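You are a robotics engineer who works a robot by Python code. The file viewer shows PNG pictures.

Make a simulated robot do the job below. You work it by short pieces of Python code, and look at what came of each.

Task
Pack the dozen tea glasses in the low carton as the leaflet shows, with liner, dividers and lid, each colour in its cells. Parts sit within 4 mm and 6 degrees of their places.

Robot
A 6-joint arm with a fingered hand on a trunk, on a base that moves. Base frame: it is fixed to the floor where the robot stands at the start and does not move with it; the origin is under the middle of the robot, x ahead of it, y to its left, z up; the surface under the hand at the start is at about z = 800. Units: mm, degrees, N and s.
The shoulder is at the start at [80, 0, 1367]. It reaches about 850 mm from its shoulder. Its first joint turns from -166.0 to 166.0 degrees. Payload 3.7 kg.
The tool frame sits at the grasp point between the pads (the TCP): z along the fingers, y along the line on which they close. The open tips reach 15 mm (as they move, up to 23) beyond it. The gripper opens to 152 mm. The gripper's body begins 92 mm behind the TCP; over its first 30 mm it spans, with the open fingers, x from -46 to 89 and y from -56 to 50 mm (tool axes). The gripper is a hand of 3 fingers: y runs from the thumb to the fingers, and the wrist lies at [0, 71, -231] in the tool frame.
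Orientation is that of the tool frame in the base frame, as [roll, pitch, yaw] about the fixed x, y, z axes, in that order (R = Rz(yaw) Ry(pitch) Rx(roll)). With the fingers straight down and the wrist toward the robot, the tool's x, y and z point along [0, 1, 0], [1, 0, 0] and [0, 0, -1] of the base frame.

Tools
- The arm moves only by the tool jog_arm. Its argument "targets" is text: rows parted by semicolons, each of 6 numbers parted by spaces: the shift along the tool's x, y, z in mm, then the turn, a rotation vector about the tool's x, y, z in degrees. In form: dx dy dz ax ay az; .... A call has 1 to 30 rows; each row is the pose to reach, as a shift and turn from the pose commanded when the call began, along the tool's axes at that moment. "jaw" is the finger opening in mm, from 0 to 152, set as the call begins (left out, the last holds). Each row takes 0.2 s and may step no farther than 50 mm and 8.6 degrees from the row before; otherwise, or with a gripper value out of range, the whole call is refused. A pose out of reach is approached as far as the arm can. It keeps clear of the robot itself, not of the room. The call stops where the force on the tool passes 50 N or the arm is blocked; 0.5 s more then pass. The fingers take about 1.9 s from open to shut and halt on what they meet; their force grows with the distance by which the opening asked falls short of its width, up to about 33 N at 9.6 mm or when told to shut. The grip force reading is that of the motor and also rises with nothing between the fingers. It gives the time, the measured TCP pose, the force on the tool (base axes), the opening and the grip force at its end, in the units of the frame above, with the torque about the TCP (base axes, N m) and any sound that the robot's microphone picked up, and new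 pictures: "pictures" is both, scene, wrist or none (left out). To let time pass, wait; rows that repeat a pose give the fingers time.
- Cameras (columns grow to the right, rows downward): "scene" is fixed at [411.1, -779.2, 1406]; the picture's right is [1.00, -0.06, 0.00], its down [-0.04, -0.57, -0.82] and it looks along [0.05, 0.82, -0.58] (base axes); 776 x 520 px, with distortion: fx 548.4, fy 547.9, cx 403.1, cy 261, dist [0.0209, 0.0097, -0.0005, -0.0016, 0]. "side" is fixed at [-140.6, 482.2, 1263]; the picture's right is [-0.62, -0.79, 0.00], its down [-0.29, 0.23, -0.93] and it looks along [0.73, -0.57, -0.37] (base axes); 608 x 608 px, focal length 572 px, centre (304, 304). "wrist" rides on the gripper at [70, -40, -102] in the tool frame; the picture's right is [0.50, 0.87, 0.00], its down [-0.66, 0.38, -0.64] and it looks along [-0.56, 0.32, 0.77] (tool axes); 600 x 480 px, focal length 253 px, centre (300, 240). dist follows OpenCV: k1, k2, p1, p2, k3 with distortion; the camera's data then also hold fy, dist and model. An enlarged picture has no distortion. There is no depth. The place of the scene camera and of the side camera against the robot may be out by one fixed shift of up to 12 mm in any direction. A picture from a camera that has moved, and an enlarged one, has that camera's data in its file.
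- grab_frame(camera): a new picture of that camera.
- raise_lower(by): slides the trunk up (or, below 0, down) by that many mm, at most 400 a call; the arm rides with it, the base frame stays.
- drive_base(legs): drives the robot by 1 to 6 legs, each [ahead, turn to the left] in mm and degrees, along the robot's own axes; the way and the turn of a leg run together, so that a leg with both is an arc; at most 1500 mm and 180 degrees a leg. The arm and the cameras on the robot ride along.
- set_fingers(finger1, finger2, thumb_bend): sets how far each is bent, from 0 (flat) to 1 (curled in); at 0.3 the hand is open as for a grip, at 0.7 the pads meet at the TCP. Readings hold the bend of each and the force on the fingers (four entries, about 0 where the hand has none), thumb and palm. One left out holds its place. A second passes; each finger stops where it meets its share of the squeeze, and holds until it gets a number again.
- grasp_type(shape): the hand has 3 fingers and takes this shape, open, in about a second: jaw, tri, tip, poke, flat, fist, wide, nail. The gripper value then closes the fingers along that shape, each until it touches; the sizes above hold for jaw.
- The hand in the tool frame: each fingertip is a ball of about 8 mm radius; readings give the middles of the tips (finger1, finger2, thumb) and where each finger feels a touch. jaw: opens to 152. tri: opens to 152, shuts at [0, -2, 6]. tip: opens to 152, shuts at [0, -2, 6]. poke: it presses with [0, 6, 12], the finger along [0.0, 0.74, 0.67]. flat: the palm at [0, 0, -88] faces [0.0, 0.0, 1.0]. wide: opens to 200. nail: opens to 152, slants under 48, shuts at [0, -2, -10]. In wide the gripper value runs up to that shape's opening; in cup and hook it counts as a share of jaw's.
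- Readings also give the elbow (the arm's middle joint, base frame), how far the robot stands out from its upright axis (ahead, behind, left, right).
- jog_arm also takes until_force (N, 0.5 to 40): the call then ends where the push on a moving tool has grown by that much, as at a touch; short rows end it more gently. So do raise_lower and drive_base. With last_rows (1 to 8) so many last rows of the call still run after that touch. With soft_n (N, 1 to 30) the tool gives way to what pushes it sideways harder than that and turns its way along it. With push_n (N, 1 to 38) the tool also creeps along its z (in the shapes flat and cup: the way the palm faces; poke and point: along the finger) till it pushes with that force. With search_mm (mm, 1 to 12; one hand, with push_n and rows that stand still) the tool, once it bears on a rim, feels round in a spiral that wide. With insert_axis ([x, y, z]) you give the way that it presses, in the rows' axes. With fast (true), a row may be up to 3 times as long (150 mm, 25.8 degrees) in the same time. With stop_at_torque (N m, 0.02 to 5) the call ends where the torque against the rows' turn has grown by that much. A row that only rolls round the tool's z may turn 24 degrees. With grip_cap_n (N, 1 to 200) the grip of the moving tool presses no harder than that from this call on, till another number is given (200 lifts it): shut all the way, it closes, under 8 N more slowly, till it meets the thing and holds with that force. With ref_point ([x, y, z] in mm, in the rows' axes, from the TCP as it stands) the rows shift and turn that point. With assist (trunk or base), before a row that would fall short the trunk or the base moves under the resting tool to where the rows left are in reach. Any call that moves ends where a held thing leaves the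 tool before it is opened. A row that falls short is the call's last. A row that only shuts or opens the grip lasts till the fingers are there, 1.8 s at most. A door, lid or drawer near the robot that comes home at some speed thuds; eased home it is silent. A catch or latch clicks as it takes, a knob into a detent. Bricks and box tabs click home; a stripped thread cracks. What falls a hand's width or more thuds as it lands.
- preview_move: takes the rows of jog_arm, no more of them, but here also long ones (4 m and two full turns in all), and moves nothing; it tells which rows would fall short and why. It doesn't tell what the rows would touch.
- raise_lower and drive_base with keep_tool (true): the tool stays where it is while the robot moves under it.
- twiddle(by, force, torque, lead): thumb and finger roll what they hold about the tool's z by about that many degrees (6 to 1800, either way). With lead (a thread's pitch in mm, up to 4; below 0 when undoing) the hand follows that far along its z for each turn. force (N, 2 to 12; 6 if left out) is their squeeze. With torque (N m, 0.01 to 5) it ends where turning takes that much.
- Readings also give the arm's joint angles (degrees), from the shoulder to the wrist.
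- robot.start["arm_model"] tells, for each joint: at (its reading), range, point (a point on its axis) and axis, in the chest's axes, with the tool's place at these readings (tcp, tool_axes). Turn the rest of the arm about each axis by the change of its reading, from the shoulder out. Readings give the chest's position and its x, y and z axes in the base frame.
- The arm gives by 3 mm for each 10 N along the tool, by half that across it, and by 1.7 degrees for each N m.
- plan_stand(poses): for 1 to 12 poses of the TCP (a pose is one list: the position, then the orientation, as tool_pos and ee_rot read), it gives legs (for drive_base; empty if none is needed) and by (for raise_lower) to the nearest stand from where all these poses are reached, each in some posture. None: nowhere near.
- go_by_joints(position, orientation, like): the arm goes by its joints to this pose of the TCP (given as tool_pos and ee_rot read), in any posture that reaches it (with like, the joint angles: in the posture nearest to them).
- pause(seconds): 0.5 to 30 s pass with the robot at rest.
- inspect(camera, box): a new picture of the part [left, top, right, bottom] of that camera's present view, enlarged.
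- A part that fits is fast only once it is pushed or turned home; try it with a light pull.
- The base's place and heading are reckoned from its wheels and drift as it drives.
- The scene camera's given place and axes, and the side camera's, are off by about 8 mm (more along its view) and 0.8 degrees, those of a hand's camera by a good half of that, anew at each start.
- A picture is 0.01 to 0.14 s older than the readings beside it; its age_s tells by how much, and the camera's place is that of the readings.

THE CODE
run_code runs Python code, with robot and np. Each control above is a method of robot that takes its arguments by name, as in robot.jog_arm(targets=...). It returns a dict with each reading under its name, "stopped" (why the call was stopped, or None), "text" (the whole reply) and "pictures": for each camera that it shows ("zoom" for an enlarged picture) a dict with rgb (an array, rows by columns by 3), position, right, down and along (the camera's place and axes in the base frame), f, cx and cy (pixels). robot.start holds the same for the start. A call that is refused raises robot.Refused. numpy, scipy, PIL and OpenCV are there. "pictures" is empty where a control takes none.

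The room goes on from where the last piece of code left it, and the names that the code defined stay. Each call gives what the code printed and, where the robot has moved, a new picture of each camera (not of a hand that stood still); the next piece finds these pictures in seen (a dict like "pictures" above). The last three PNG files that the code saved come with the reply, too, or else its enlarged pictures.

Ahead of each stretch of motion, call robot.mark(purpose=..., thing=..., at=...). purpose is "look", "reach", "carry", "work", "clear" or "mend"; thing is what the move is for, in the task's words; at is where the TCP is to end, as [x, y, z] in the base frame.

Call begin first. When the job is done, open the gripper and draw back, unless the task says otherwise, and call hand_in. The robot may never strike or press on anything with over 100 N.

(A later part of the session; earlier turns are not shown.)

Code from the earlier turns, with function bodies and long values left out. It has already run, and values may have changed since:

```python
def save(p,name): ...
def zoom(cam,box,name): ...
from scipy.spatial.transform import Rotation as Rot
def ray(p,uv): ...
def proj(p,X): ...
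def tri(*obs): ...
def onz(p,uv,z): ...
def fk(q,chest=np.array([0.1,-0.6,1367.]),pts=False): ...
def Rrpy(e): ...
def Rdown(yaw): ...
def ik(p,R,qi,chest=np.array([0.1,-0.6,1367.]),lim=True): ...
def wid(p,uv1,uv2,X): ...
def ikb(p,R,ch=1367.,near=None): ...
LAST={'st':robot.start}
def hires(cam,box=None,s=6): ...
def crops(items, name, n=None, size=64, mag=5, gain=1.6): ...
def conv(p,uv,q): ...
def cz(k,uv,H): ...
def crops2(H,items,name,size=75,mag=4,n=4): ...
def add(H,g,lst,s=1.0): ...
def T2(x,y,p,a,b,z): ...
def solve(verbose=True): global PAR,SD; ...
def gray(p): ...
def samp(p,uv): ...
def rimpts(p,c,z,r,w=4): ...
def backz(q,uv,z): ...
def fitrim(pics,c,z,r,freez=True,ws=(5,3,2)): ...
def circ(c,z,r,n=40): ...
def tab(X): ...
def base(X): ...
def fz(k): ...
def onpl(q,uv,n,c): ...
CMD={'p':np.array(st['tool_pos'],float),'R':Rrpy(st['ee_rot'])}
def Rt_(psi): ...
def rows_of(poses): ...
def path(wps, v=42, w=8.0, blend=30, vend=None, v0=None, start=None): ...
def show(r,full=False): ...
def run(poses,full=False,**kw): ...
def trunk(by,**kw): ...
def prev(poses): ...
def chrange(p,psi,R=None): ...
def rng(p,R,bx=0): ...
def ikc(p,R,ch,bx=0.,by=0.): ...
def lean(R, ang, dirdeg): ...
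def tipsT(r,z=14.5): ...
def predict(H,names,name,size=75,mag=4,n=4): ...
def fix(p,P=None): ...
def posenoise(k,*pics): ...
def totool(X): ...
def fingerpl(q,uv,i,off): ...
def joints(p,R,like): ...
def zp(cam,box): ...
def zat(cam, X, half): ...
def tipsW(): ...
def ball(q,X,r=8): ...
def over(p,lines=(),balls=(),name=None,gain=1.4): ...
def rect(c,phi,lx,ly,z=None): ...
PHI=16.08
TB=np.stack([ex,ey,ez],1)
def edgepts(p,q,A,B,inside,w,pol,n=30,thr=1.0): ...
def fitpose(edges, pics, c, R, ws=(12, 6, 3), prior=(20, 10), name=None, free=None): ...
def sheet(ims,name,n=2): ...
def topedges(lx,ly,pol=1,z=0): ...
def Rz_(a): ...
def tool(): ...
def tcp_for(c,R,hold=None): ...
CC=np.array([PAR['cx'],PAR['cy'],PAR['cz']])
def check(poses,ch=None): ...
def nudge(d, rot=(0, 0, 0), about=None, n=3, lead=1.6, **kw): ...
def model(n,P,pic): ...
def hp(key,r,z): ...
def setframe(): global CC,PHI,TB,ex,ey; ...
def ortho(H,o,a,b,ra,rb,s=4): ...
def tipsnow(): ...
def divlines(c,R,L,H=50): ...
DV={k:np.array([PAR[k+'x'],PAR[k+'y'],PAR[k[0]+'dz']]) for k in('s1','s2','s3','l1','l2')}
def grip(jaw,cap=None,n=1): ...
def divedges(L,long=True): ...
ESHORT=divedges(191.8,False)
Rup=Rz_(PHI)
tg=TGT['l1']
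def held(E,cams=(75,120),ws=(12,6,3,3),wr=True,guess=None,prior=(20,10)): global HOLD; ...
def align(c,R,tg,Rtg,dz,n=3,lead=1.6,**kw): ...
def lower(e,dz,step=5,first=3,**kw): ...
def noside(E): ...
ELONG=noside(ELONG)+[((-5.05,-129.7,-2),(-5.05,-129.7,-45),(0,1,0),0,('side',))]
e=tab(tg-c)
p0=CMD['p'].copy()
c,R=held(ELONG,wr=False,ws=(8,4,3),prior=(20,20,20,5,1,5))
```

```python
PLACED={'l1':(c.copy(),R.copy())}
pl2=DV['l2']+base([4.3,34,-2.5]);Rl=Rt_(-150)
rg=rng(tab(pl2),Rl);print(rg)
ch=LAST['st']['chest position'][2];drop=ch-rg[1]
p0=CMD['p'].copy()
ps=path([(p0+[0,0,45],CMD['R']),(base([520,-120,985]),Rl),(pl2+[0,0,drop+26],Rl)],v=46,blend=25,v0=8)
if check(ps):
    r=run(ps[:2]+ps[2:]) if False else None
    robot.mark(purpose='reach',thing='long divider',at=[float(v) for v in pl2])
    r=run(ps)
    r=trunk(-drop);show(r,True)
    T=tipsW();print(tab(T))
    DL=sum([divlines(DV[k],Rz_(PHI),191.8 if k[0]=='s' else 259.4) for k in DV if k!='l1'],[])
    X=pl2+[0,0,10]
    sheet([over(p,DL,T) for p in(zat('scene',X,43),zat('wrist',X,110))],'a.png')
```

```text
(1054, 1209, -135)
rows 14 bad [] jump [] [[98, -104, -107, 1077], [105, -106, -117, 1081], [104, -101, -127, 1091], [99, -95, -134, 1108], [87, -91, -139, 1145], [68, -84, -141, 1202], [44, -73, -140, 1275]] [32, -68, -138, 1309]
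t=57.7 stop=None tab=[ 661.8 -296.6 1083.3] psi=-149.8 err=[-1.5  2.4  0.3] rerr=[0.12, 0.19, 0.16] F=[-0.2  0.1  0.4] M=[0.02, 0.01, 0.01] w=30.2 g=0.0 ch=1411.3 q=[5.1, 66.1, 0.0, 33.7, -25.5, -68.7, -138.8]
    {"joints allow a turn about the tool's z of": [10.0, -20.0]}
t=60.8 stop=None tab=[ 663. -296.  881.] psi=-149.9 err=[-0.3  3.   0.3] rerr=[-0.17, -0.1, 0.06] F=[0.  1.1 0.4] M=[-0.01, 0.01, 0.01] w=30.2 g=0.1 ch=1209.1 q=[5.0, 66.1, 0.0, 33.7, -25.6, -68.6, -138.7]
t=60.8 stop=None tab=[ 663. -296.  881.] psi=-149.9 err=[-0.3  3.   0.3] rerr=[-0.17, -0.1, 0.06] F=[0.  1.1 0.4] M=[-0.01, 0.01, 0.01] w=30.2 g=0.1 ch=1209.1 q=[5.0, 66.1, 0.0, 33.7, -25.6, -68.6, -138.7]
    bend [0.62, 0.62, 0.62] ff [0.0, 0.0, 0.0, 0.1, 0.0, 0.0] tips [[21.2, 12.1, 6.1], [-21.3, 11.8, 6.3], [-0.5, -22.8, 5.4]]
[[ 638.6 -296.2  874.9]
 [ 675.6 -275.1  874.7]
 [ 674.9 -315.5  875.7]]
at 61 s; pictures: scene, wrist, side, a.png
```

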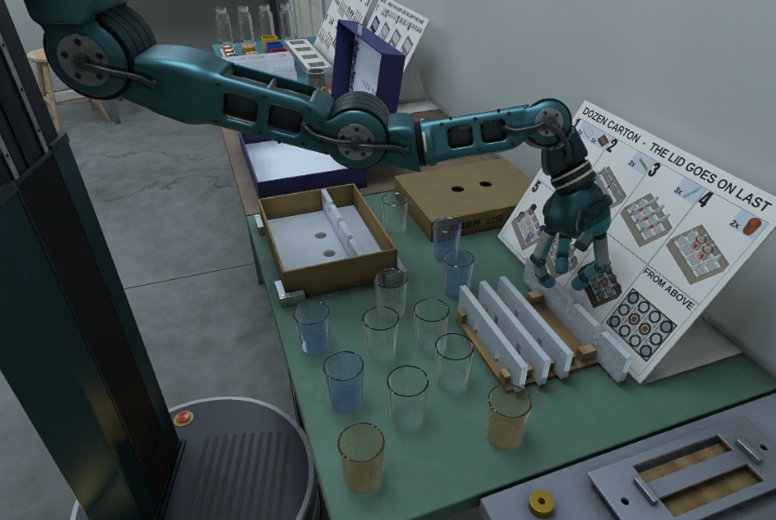

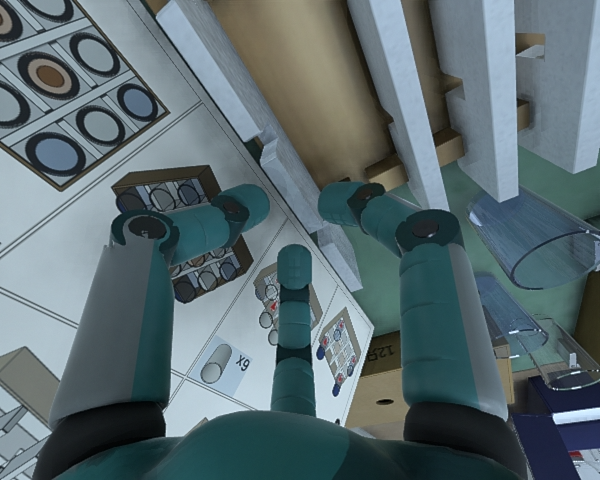

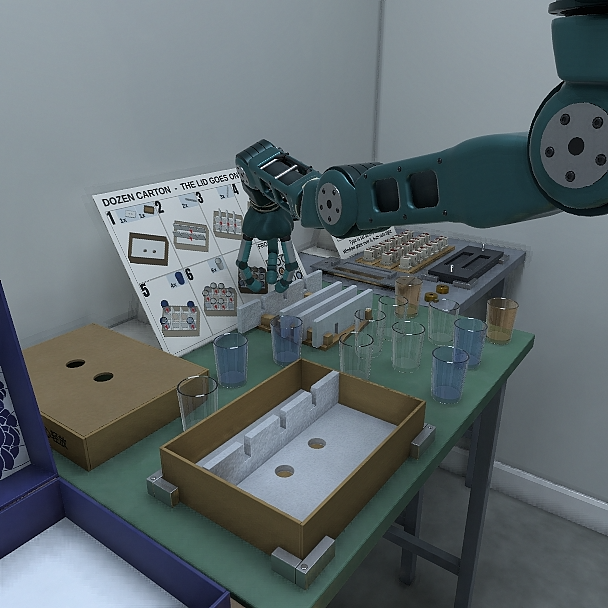

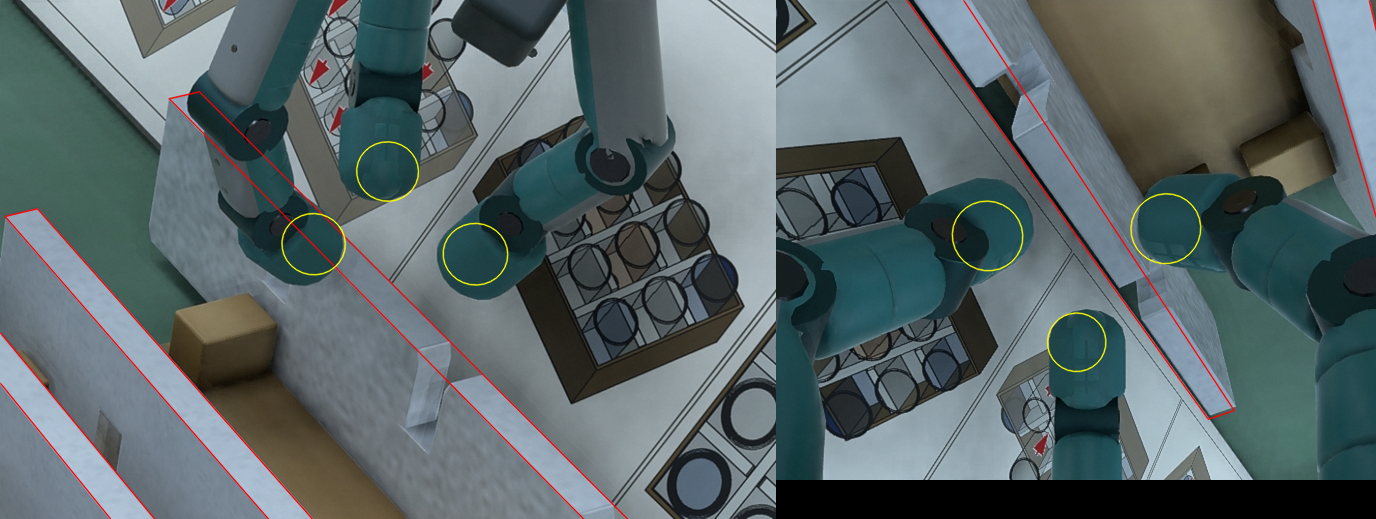

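```python
p0=CMD['p'].copy()
r=run([(p0+base([-0.2,-2.5*min(1,z/12),-z]),CMD['R']) for z in (6,14,21,25,26.5)])
r=grip(10,8,n=2);T=tipsW();print(tab(T))
sheet([over(p,DL,T) for p in(zat('scene',X,43),zat('wrist',X,110))],'a.png')
```

```text
t=62.2 stop=None tab=[ 663.3 -299.5  854. ] psi=-149.8 err=[ 0.2  1.9 -0.2] rerr=[-0.14, 0.04, 0.16] F=[ 0.7 -0.2 -0.5] M=[-0.0, -0.04, -0.03] w=30.2 g=0.0 ch=1209.1 q=[5.3, 66.8, 0.0, 26.1, -26.9, -62.3, -135.6]
    {"joints allow a turn about the tool's z of": [0.0, -20.0]}
t=63.3 stop=None tab=[ 663.1 -299.3  853.9] psi=-149.9 err=[ 0.   2.2 -0.3] rerr=[-0.14, 0.04, 0.06] F=[-0.3 -0.   0. ] M=[-0.01, -0.04, 0.02] w=16.4 g=8.2 ch=1209.1 q=[5.3, 66.7, 0.0, 26.2, -26.8, -62.4, -135.6]
    {'mean force': [-0.26, 0.07, 0.17], 'touch': [[9.3, 5.2, 5.0], [-5.5, 9.3, 5.1], [5.6, -9.5, 5.0]], "joints allow a turn about the tool's z of": [0.0, -20.0]}
    bend [0.66, 0.68, 0.66] ff [7.8, 4.6, 0.1, 0.0, 3.2, 0.0] tips [[13.7, 8.1, 5.5], [-10.2, 6.2, 4.6], [-0.3, -13.1, 4.2]]
[[ 647.2 -299.1  848.4]
 [ 668.9 -288.8  849.3]
 [ 670.  -310.5  849.7]]
at 63 s; pictures: scene, wrist, side, a.png
```

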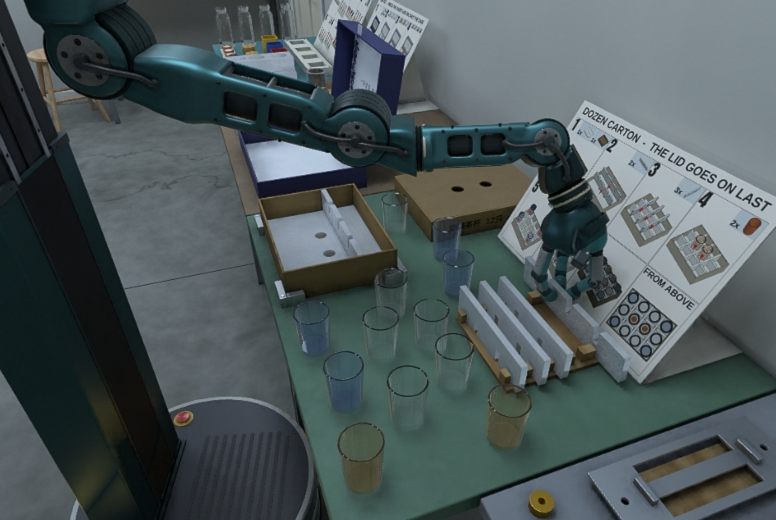

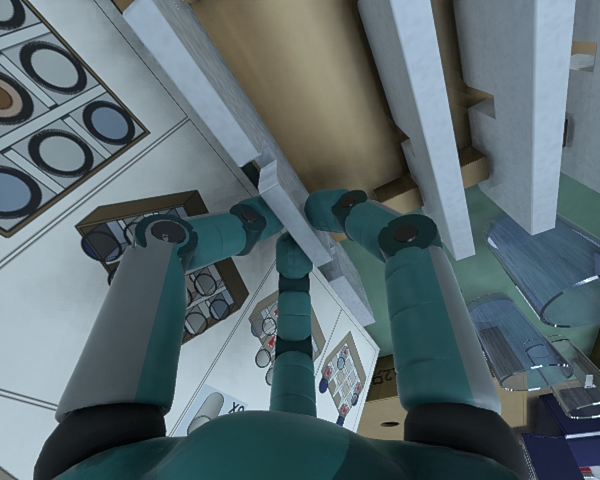

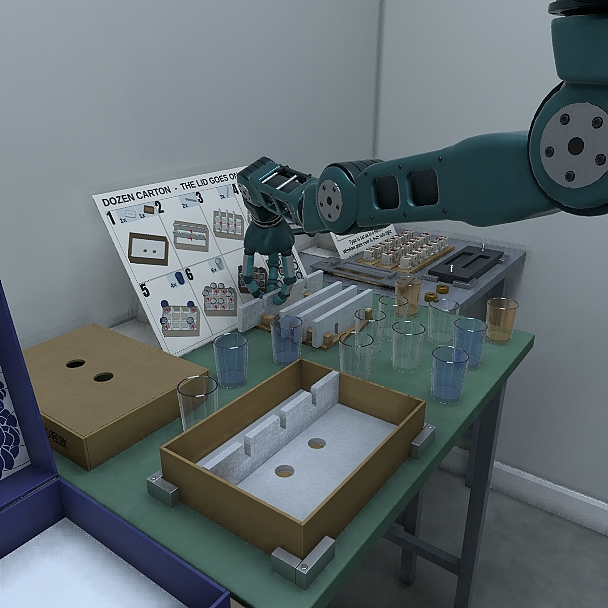

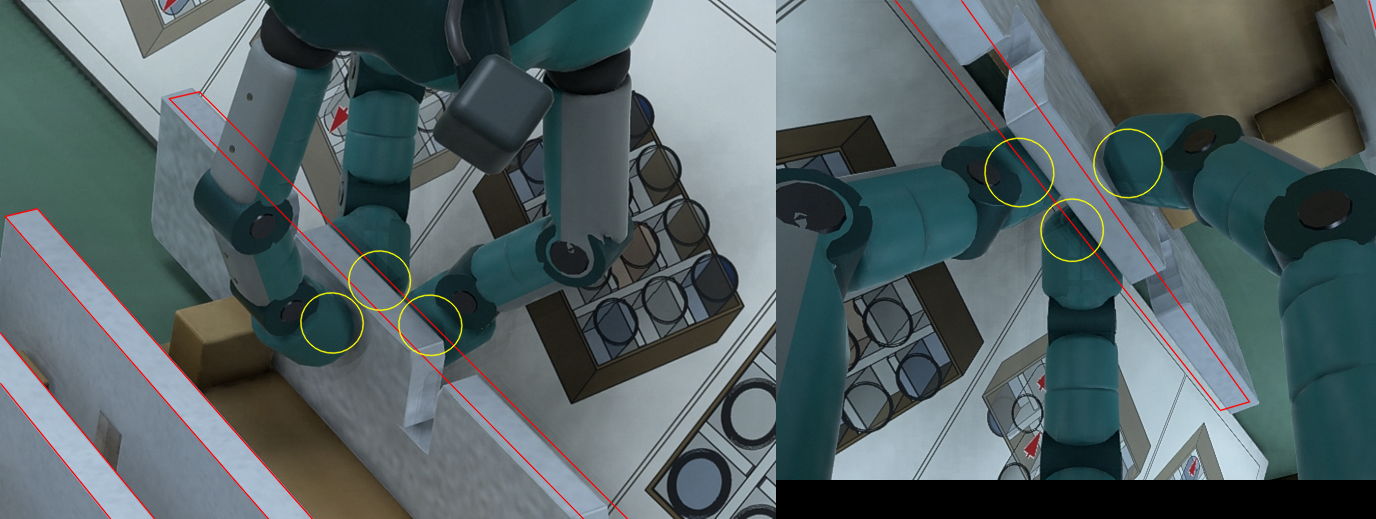

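```python
tg=CC*[1,1,0]+base([316.5-tab(CC)[0],-0.2,863.3])
robot.mark(purpose='carry',thing='long divider',at=[float(v) for v in tg+base([4,34,-3])])
r=trunk(240);show(r,True)
c,R=held(ELONG,cams=(85,80),guess=(DV['l2']+base([-1.5,0,240]),Rz_(PHI)))
wp=[tcp_for(base([500,-150,1010]),Rup),tcp_for(tg+base([8,-15,78]),Rup),tcp_for(tg+base([0.5,1.5,56]),Rup)]
ps=path(wp,v=42,w=6,blend=25,vend=6,v0=10);check(ps)
```

```text
t=67.1 stop=None tab=[ 662.8 -298.5 1093. ] psi=-149.8 err=[-0.3  2.9 -1.2] rerr=[-0.14, 0.04, 0.16] F=[ 0.4 -1.3 -0.1] M=[0.03, 0.05, 0.03] w=15.7 g=8.2 ch=1447.5 q=[5.3, 66.9, 0.0, 26.0, -26.9, -62.3, -135.6]
    {'touch': [[8.9, 5.2, 4.8], [-4.8, 9.5, 5.9], [5.2, -10.0, 5.2]]}
t=67.1 stop=None tab=[ 662.8 -298.5 1093. ] psi=-149.8 err=[-0.3  2.9 -1.2] rerr=[-0.14, 0.04, 0.16] F=[ 0.4 -1.3 -0.1] M=[0.03, 0.05, 0.03] w=15.7 g=8.2 ch=1447.5 q=[5.3, 66.9, 0.0, 26.0, -26.9, -62.3, -135.6]
    {'touch': [[8.9, 5.2, 4.8], [-4.8, 9.5, 5.9], [5.2, -10.0, 5.2]]}
    bend [0.66, 0.69, 0.66] ff [8.5, 4.8, 0.0, 0.1, 3.5, 0.0] tips [[13.7, 8.1, 5.5], [-11.3, 6.1, 4.3], [-0.3, -13.1, 4.2]]
fit [ 657.  -332.8 1095.7] rot [1.49, -6.51, 0.33] n 797 inl 647 med 0.25
rows 15 bad [] jump [] [[39, -69, -138, 1310], [66, -83, -140, 1231], [82, -91, -139, 1182], [93, -97, -136, 1149], [104, -101, -131, 1124], [111, -106, -122, 1110], [113, -110, -110, 1105], [109, -110, -103, 1105]] [109, -110, -103, 1105]
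at 67 s; pictures: scene, wrist, side, a.png
```

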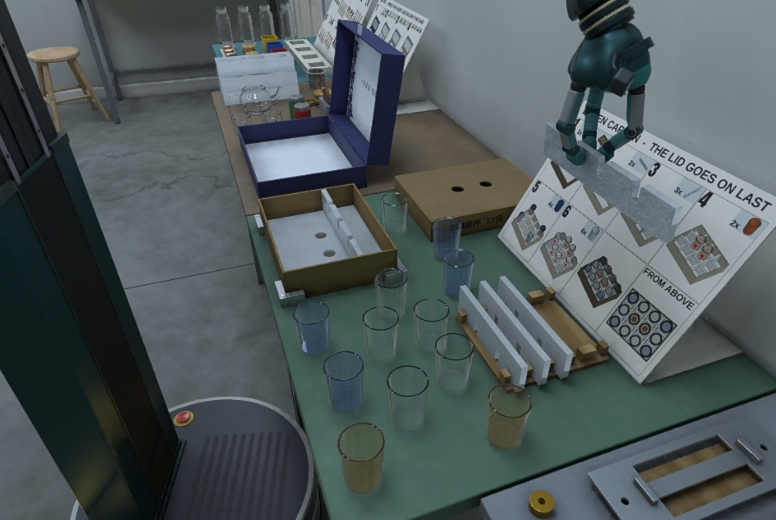

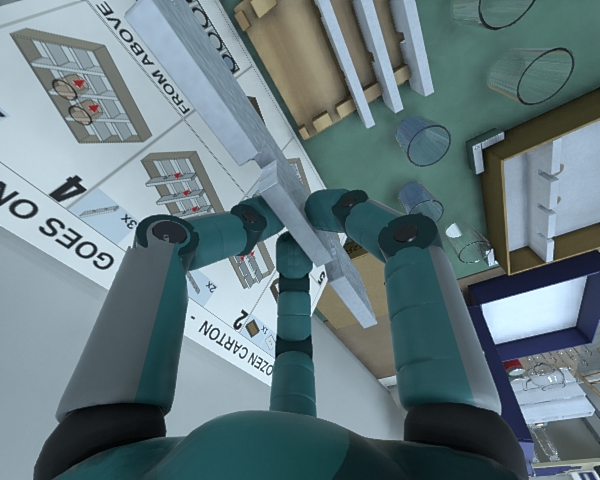

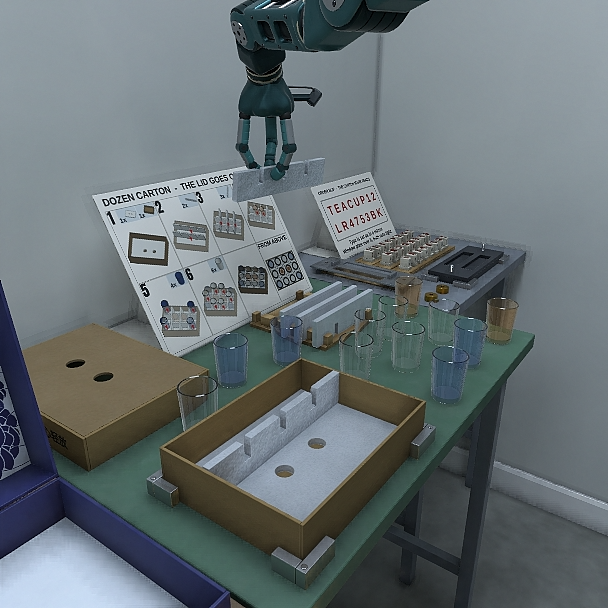

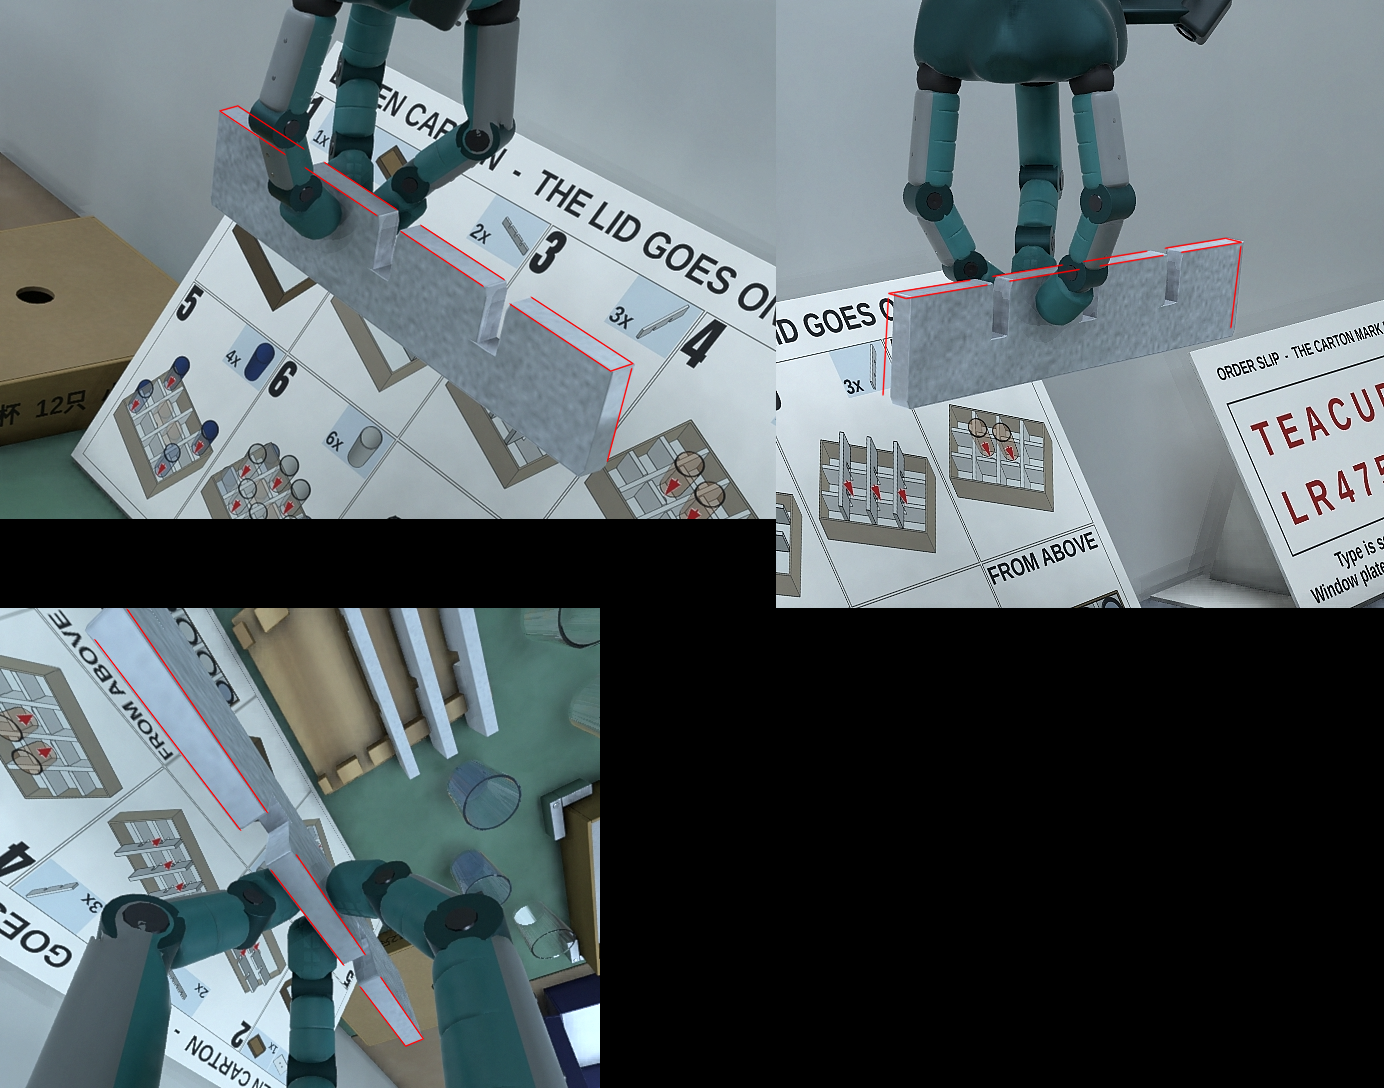

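```python
ELONG=ELONG+[((-5.05,-129.7,-2),(-5.05,-129.7,-45),(0,1,0),0,('side',)),((5.05,129.7,-2),(5.05,129.7,-45),(0,-1,0),0,('side',))]
R=Rot.from_rotvec(TB@np.radians([1.5,-2,0.3])).as_matrix()@Rup
c,R=held(ELONG,cams=(85,80),guess=(c,R),ws=(5,3,3))
wp=[tcp_for(base([500,-150,1010]),Rup),tcp_for(tg+base([8,-15,78]),Rup),tcp_for(tg+base([0.5,0,56]),Rup)]
ps=path(wp,v=42,w=6,blend=25,vend=6,v0=10)
if check(ps):
    r=run(ps,full=True)
    c,R=held(ELONG,wr=False,ws=(8,5,3,3));print(tab(tg))
```

```text
fit [ 656.6 -334.1 1095.8] rot [1.47, -4.88, 0.26] n 869 inl 667 med 0.47
rows 15 bad [] jump [] [[39, -69, -138, 1309], [67, -83, -140, 1229], [84, -90, -139, 1180], [95, -96, -135, 1147], [105, -101, -130, 1122], [112, -105, -121, 1109], [114, -109, -109, 1105], [110, -109, -102, 1105]] [110, -109, -102, 1105]
t=70.5 stop=None tab=[323.2  61.7 915. ] psi=-149.8 err=[ 0.1  0.8 -0. ] rerr=[-0.17, -0.06, 0.23] F=[-0.2 -0.1  0. ] M=[0.02, 0.0, 0.0] w=15.9 g=7.9 ch=1447.5 q=[-49.8, -3.2, 0.0, 110.0, -41.4, -109.1, -101.6]
    {'touch': [[9.2, 5.4, 4.6], [-5.1, 9.4, 4.7], [4.9, -8.5, 5.6]], "joints allow a turn about the tool's z of": [10.0, -70.0]}
    bend [0.66, 0.69, 0.66] ff [8.1, 4.7, 0.0, 0.1, 3.4, 0.1] tips [[13.7, 8.1, 5.5], [-9.8, 6.0, 4.4], [0.4, -11.8, 4.5]]
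fit [318.8  27.1 920.5] rot [0.34, -0.57, 0.72] n 699 inl 667 med 0.24
[316.5  25.5 863.3]
at 70 s; pictures: scene, wrist, side, a.png
```

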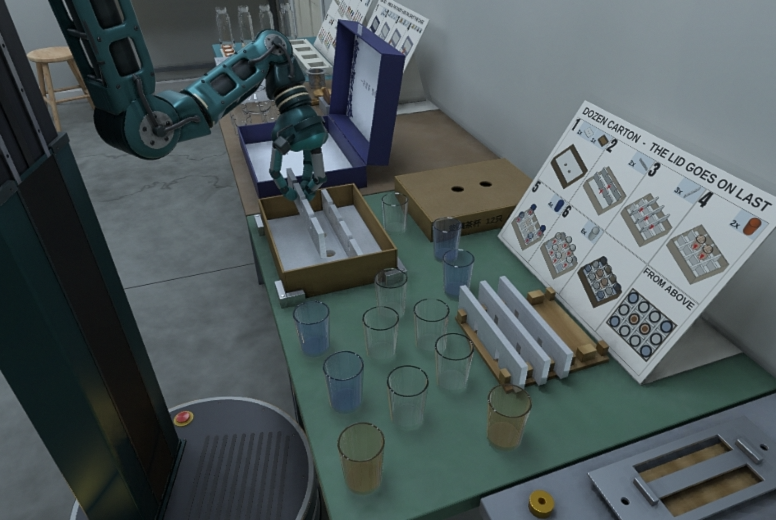

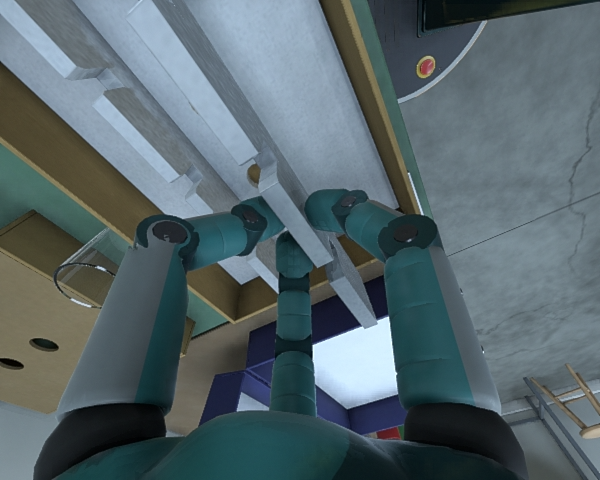

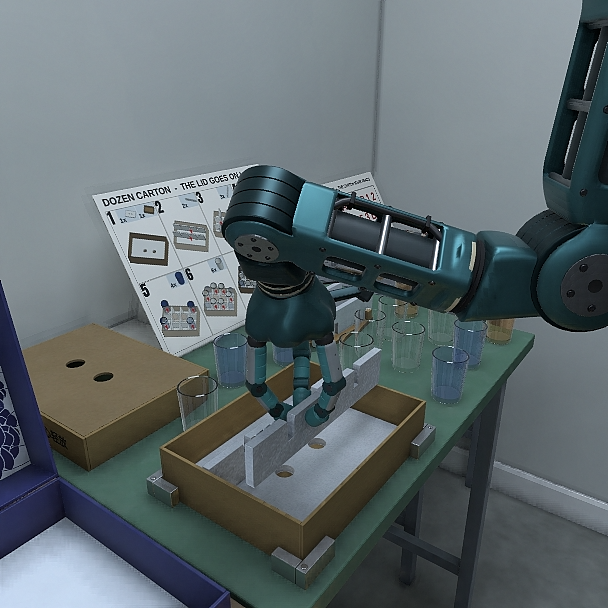

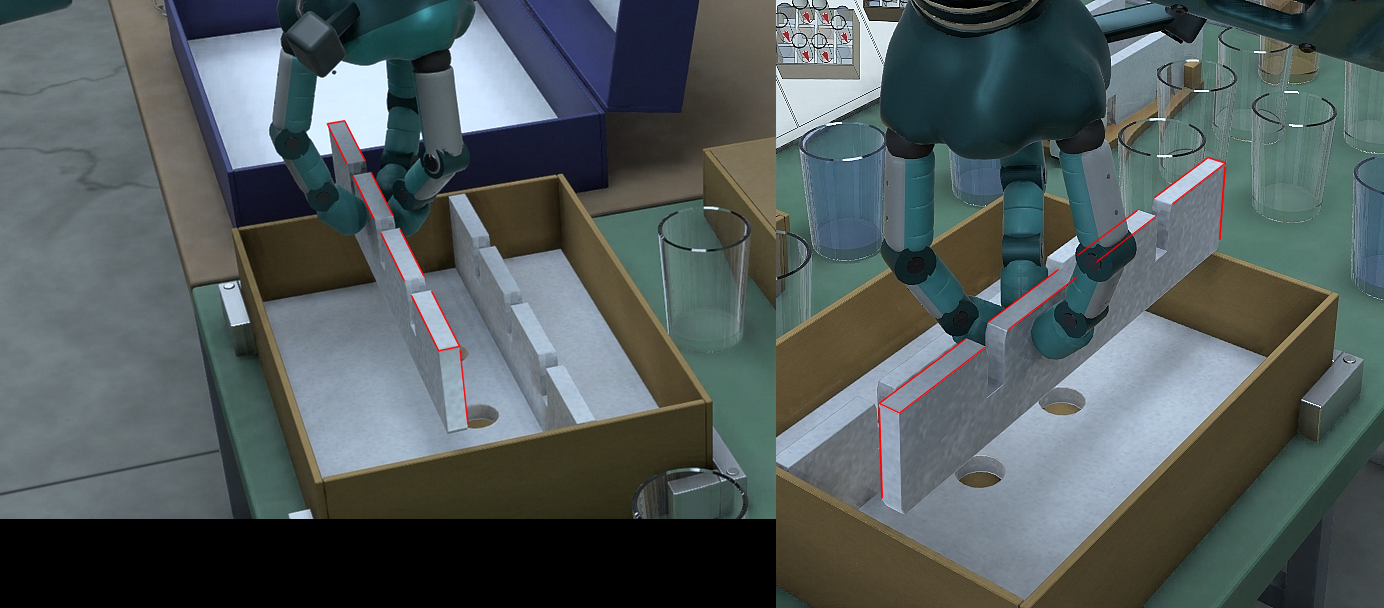

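```python
Rtg=Rz_(PHI+0.1)
r=align(c,R,tg,Rtg,-4.5)
c,R=held(ELONG,wr=False,ws=(8,4,3));e=tab(tg-c);print(e)
if abs(e[1])<1.3:
    r=lower(e*[0.8,0.8,0],c[2]-868,until_force=2.5)
    c,R=held(ELONG,wr=False,ws=(8,4,3),prior=(20,20,20,5,1,5));print(tab(tg))
```

```text
t=71.3 stop=None tab=[320.   60.  909.5] psi=-150.4 err=[-1.1  0.8 -0.8] rerr=[-0.01, 0.09, 0.23] F=[-0.1  0.5  0.5] M=[0.01, 0.02, 0.02] w=15.9 g=8.2 ch=1447.5 q=[-49.4, -3.4, 0.0, 108.9, -41.0, -108.7, -101.0]
    {'touch': [[9.5, 5.4, 4.5], [-4.9, 8.7, 5.2], [4.7, -9.0, 5.4]], "joints allow a turn about the tool's z of": [10.0, -70.0]}
fit [315.8  24.6 914.9] rot [0.17, 0.07, 0.23] n 702 inl 678 med 0.24
[  0.7   0.9 -51.6]
t=73.7 stop=None tab=[320.   61.2 862.5] psi=-150.3 err=[-1.6  1.3 -0.9] rerr=[-0.05, 0.17, 0.33] F=[ 0.7 -0.4 -1.1] M=[-0.03, 0.04, 0.01] w=15.9 g=7.7 ch=1447.5 q=[-49.6, -3.7, 0.0, 99.0, -39.3, -101.0, -94.1]
    {'touch': [[9.6, 5.0, 4.9], [-5.4, 9.5, 4.7], [5.3, -9.2, 5.1]], "joints allow a turn about the tool's z of": [20.0, -70.0]}
fit [315.4  25.7 868.1] rot [0.14, 0.02, 0.32] n 668 inl 632 med 0.23
[316.5  25.5 863.3]
at 74 s; pictures: scene, wrist, side, a.png
```

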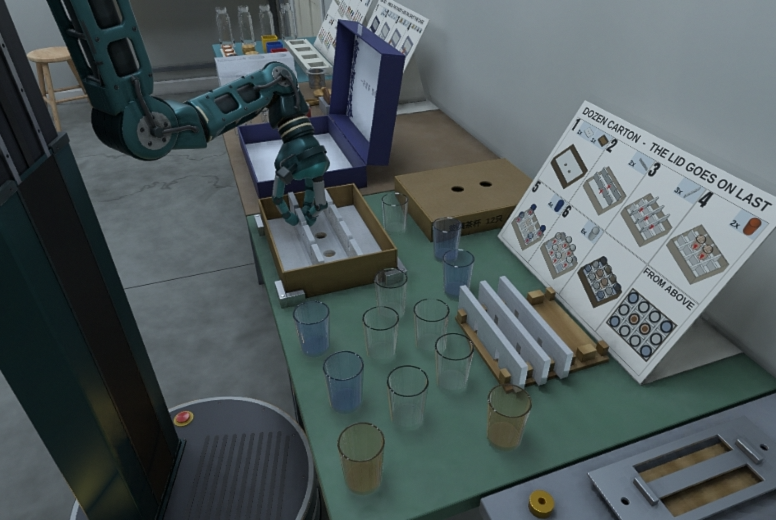

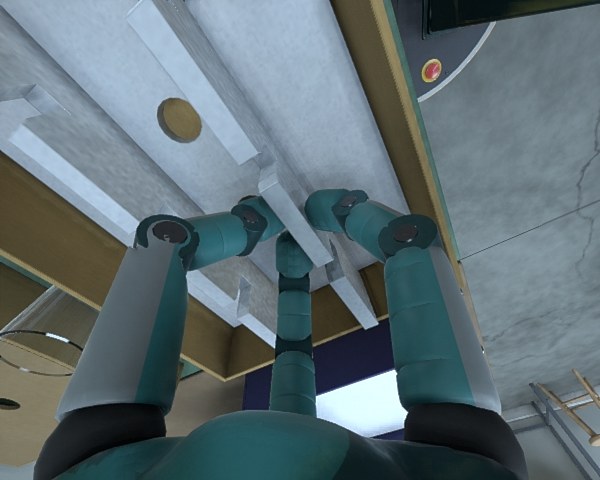

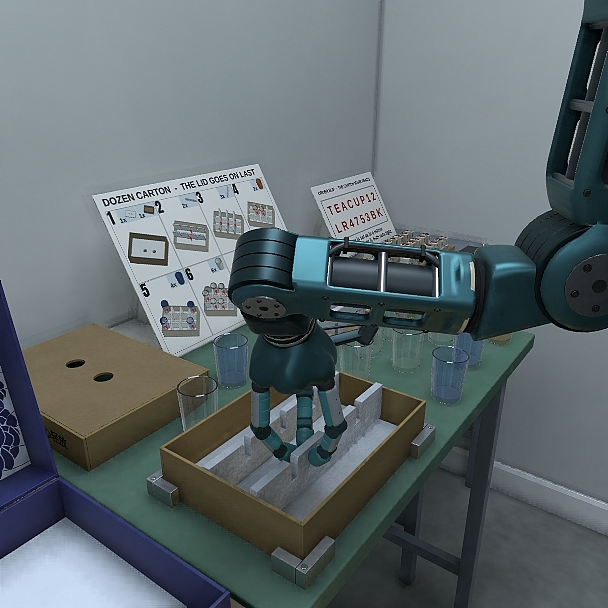

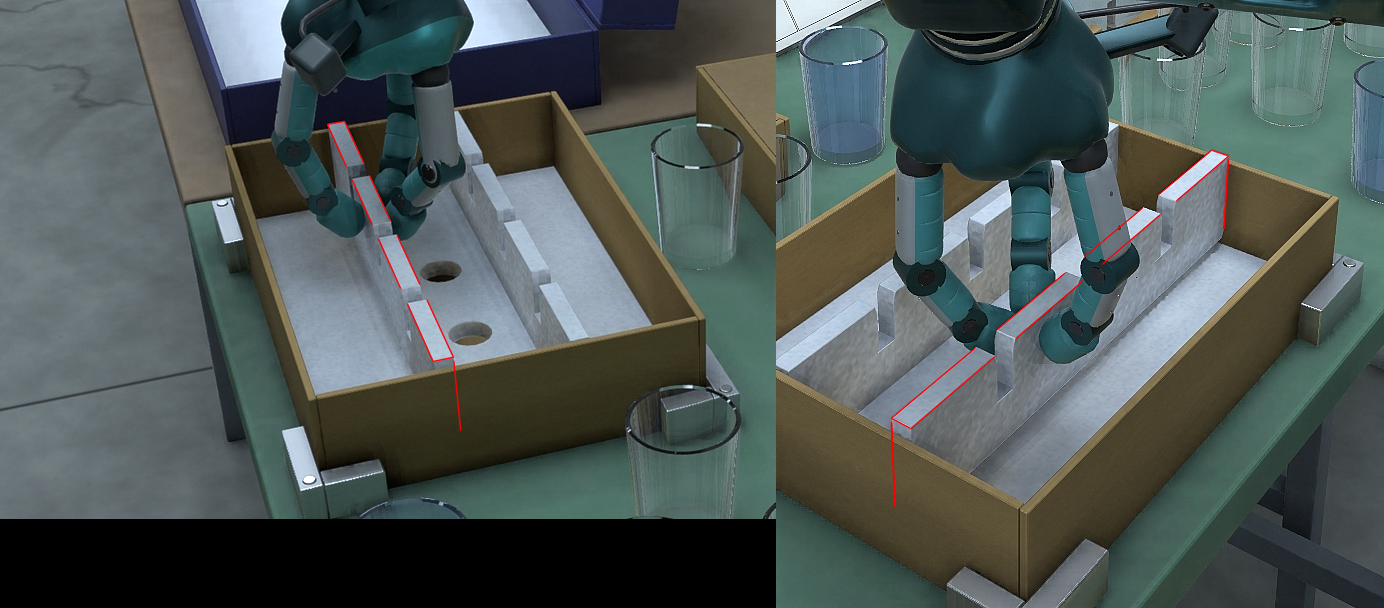

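```python
p0=CMD['p'].copy()
r=run([(p0+base([1.5,-0.2,-z]),CMD['R']) for z in (1.5,3.2,4.6,5.8,7)],until_force=2,full=True)
c,R=held(ELONG,wr=False,ws=(8,4,3),prior=(20,20,20,5,1,5))
if abs(c[2]-863.3)<1 and abs(tab(c)[0]-316.7)<1.3:
    robot.mark(purpose='clear',thing='long divider',at=[float(v) for v in CMD['p']+[0,0,50]])
    r=grip(30,n=2)
    c,R=held(ELONG,wr=False,ws=(8,4,3),prior=(20,20,20,5,1,5))
```

```text
t=75.4 stop=stopped in row 5: the force on the tool changed by as much as was asked; the commanded pose now lies on the row's line, as far along as the tool got tab=[321.2  60.7 858.1] psi=-150.3 err=[0. 0. 0.] rerr=[0.0, 0.0, 0.0] F=[-0.  -0.8 -0.2] M=[-0.01, 0.0, 0.03] w=15.9 g=8.1 ch=1447.5 q=[-49.4, -3.5, 0.0, 97.7, -39.2, -100.0, -93.5]
    {'touch': [[8.5, 5.0, 4.7], [-5.4, 9.3, 5.7], [5.3, -9.7, 4.7]], "joints allow a turn about the tool's z of": [20.0, -70.0], 'stopped in row 5': "the force on the tool changed by as much as was asked; the commanded pose now lies on the row's line, as far along as the tool got"}
    bend [0.66, 0.69, 0.66] ff [8.5, 5.0, 0.0, 0.0, 3.5, 0.1] tips [[13.7, 8.1, 5.5], [-9.8, 6.0, 4.4], [0.4, -11.8, 4.5]]
time: 75.4
tool_pos: [291.7, 147.6, 858.1]
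ee_rot: [179.0, -5.8, -134.2]
force: [0.2, -0.8, -0.2]
wrist_torque: [-0.01, 0.0, 0.03]
width: 15.9
gripper_force: 8.1
shape: jaw
bend: [0.66, 0.69, 0.66]
finger forces: [8.5, 5.0, 0.0, 0.0, 3.5, 0.1]
fingertips: [[13.7, 8.1, 5.5], [-9.8, 6.0, 4.4], [0.4, -11.8, 4.5]]
touch: [[8.5, 5.0, 4.7], [-5.4, 9.3, 5.7], [5.3, -9.7, 4.7]]
joint angles: [-49.4, -3.5,
fit [317.1  25.6 863.2] rot [-0.05, -0.05, 0.37] n 651 inl 607 med 0.23
t=76.5 stop=None tab=[321.2  60.7 857.9] psi=-150.3 err=[ 0.   0.  -0.2] rerr=[0.0, 0.0, 0.0] F=[-0.2  0.2  0.1] M=[0.03, -0.01, 0.01] w=30.3 g=0.1 ch=1447.5 q=[-49.4, -3.5, 0.0, 97.6, -39.2, -100.0, -93.5]
    {'mean force': [-0.09, 0.01, 0.58], "joints allow a turn about the tool's z of": [20.0, -70.0]}
    bend [0.62, 0.62, 0.62] ff [0.0, 0.0, 0.0, 0.1, 0.1, 0.0] tips [[20.9, 11.4, 6.7], [-21.0, 11.4, 5.3], [0.1, -23.5, 6.3]]
fit [317.4  26.1 863.3] rot [-0.04, -0.22, 1.27] n 633 inl 607 med 0.23
at 77 s; pictures: scene, wrist, side, a.png
```

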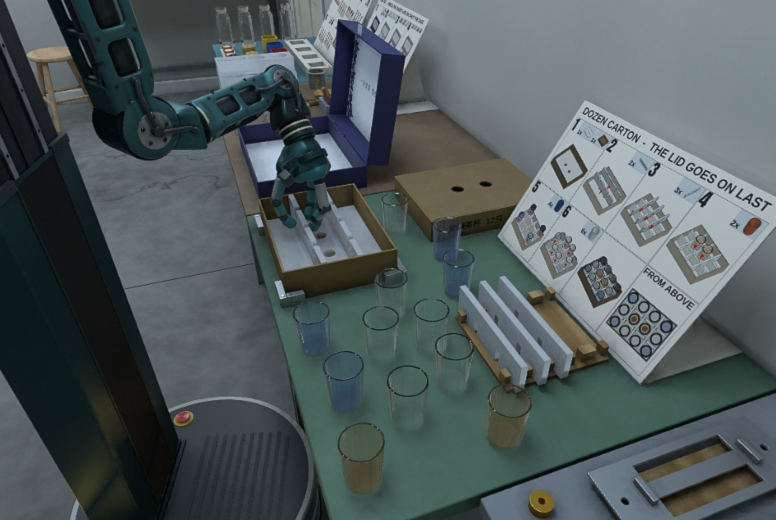

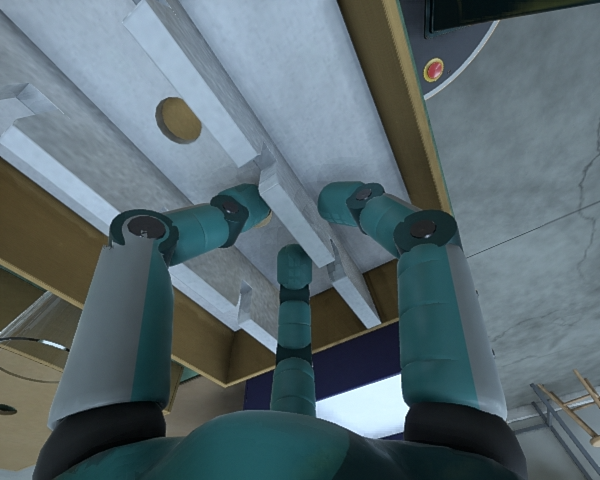

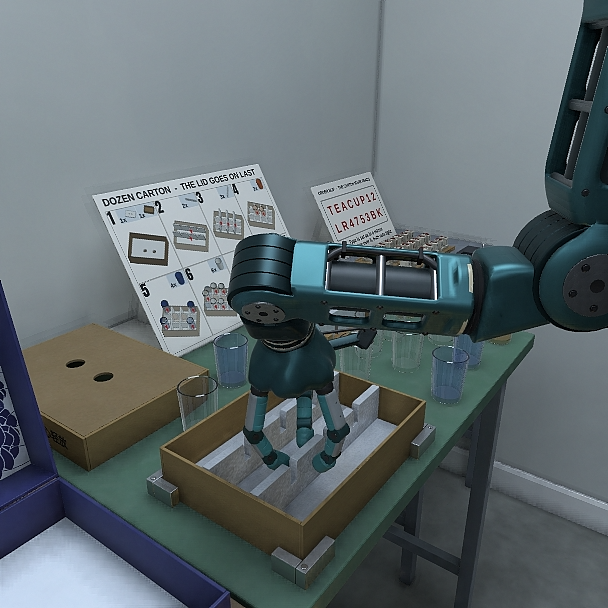

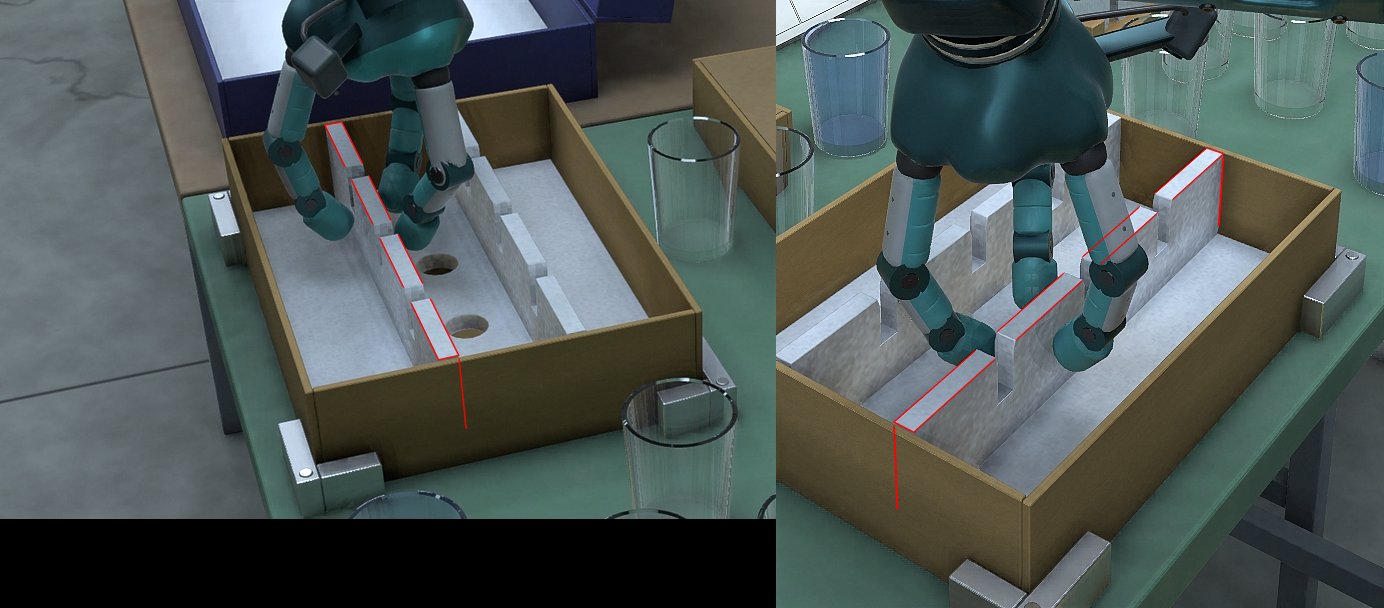

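```python
PLACED['l2']=(c.copy(),R.copy())
Rs=Rt_(-210)
ps3=DV['s3']+base([-3.8,0,-0.5]);rg=rng(tab(ps3),Rs);print(rg)
ch=LAST['st']['chest position'][2];ch2=rg[1]
p0=CMD['p'].copy()
mid=(base([535,-255,925]),Rt_(-188))
ps=path([(p0+[0,0,42],CMD['R']),(base([420,-90,925]),Rt_(-165)),mid],v=46,blend=25,v0=8)
ps2=path([(ps3+[0,0,38],Rs),(ps3+[0,0,24],Rs)],v=25,w=7,start=mid,blend=12,vend=6)
ok=check(ps) and check([mid]+ps2,ch2)
if ok:
    robot.mark(purpose='reach',thing='short divider',at=[float(v) for v in ps3])
    r=run(ps)
    r=trunk(ch2-ch,keep_tool=True)
```

```text
(1054, 1184, -89)
rows 12 bad [] jump [] [[101, -103, -96, 1105], [107, -103, -104, 1105], [106, -97, -110, 1107], [97, -93, -112, 1116], [79, -89, -108, 1142], [59, -84, -101, 1181]] [51, -82, -98, 1197]
rows 7 bad [0, 1] jump [] [[85, -117, -129, 995], [79, -116, -124, 1004], [70, -114, -118, 1020], [59, -111, -110, 1041], [46, -107, -101, 1071], [32, -103, -94, 1100], [30, -101, -92, 1100]] [30, -101, -92, 1100]
at 77 s; pictures: none, as the robot has not moved
```

```python
mid=(base([560,-285,920]),Rt_(-192))
ps=path([(p0+[0,0,42],CMD['R']),(base([430,-95,922]),Rt_(-165)),mid],v=46,blend=25,v0=8)
ps2=path([(ps3+[0,0,36],Rs),(ps3+[0,0,24],Rs)],v=25,w=7,start=mid,blend=12,vend=6)
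ok=check(ps) and check([mid]+ps2,ch2)
if ok:
    robot.mark(purpose='reach',thing='short divider',at=[float(v) for v in ps3])
    r=run(ps)
    r=trunk(ch2-ch,keep_tool=True)
    if not r['stopped']:
        r=run(ps2,full=True)
        T=tipsW();print(tab(T))
        pics=[zat('scene',DV['s2']-[0,0,10],62),zat('side',DV['s2']-[0,0,10],70),zp('wrist',[60,0,510,360])]
        ESHORT=noside(ESHORT)+[((-5.05,-95.9,-2),(-5.05,-95.9,-45),(0,1,0),0,('side',))]
        c,R=fitpose(ESHORT,pics,DV['s3'],Rup,ws=(6,4,3),name='a.png',prior=(5,5,1,1,2,2))
```

```text
rows 12 bad [11] jump [] [[101, -103, -96, 1105], [107, -102, -104, 1105], [103, -96, -111, 1108], [92, -91, -111, 1122], [70, -86, -105, 1157], [37, -76, -92, 1227]] None
at 77 s; pictures: none, as the robot has not moved
```

```python
best=[]
for x in range(520,585,10):
  for y in range(-330,-240,10):
    for z in (915,930,945,960):
      for psi in (-180,-190,-200,-210):
        a=ikc(base([x,y,z]),Rt_(psi),ch);b=ikc(base([x,y,z]),Rt_(psi),ch2)
        if a and b and a['q4']>27 and b['q6']>-112:
            best.append((z+np.hypot(x-583,y+333)*0.5+abs(psi+210),x,y,z,psi))
best.sort();print(best[:4])
_,x,y,z,psi=best[0];mid=(base([x,y,z]),Rt_(psi))
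ps=path([(p0+[0,0,42],CMD['R']),(base([430,-95,922]),Rt_(-165)),mid],v=46,blend=25,v0=8)
ps2=path([(ps3+[0,0,36],Rs),(ps3+[0,0,24],Rs)],v=25,w=7,start=mid,blend=12,vend=6)
ok=check(ps) and check([mid]+ps2,ch2)
if ok:
    robot.mark(purpose='reach',thing='short divider',at=[float(v) for v in ps3])
    r=run(ps)
    r=trunk(ch2-ch,keep_tool=True)
    if not r['stopped']:
        r=run(ps2,full=True)
        T=tipsW();print(tab(T))
        pics=[zat('scene',DV['s2']-[0,0,10],62),zat('side',DV['s2']-[0,0,10],70),zp('wrist',[60,0,510,360])]
        ESHORT=noside(ESHORT)+[((-5.05,-95.9,-2),(-5.05,-95.9,-45),(0,1,0),0,('side',))]
        c,R=fitpose(ESHORT,pics,DV['s3'],Rup,ws=(6,4,3),name='a.png',prior=(5,5,1,1,2,2))
```

```text
[(np.float64(962.1016604657353), 540, -300, 915, -190), (np.float64(962.2855272992845), 530, -320, 915, -190), (np.float64(963.8877136513086), 530, -310, 915, -190), (np.float64(965.1121853611188), 550, -310, 915, -180)]
rows 12 bad [] jump [] [[101, -103, -96, 1105], [107, -102, -105, 1105], [103, -96, -111, 1108], [92, -90, -112, 1121], [73, -85, -107, 1151], [45, -77, -97, 1206]] [31, -72, -92, 1237]
rows 6 bad [] jump [] [[76, -112, -126, 1007], [70, -111, -120, 1019], [59, -109, -112, 1040], [46, -107, -102, 1069], [32, -103, -94, 1099], [30, -101, -92, 1100]] [30, -101, -92, 1100]
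t=79.4 stop=None tab=[ 538.2 -303.   915.4] psi=-190.2 err=[-1.8 -3.   0.4] rerr=[0.33, 0.14, -0.24] F=[0.5 0.2 0.4] M=[0.0, 0.05, 0.01] w=30.3 g=0.0 ch=1447.5 q=[8.0, 46.2, 0.0, 31.8, -40.7, -72.0, -92.9]
    {"joints allow a turn about the tool's z of": [0.0, -60.0]}
t=83.7 stop=None tab=[ 538.4 -301.6  916.9] psi=-190.2 err=[-1.6 -1.6  1.9] rerr=[0.21, 0.06, -0.24] F=[ 0.   0.4 -0.2] M=[-0.0, -0.01, 0.01] w=30.3 g=0.0 ch=1184.7 q=[7.9, 53.0, 0.0, 76.4, -42.0, -111.7, -126.2]
t=85.1 stop=None tab=[ 582.8 -334.1  882.5] psi=149.8 err=[-0.7 -1.3  1.7] rerr=[0.09, -0.05, -0.24] F=[-0.4 -0.1 -0.5] M=[0.03, -0.01, -0.01] w=30.3 g=0.1 ch=1184.8 q=[8.8, 70.0, 0.0, 30.3, -40.7, -101.3, -92.6]
    {"joints allow a turn about the tool's z of": [0.0, -80.0]}
    bend [0.62, 0.62, 0.62] ff [0.0, 0.0, 0.0, 0.0, 0.0, 0.0] tips [[20.9, 11.4, 6.7], [-21.0, 11.4, 5.3], [0.1, -23.5, 6.3]]
[[ 570.5 -313.7  875.8]
 [ 606.7 -334.8  877.2]
 [ 570.9 -354.3  876.2]]
fit [ 587.2 -332.4  857.3] rot [-0.12, -1.47, -0.05] n 461 inl 400 med 0.35
at 85 s; pictures: scene, wrist, side, a.png
```

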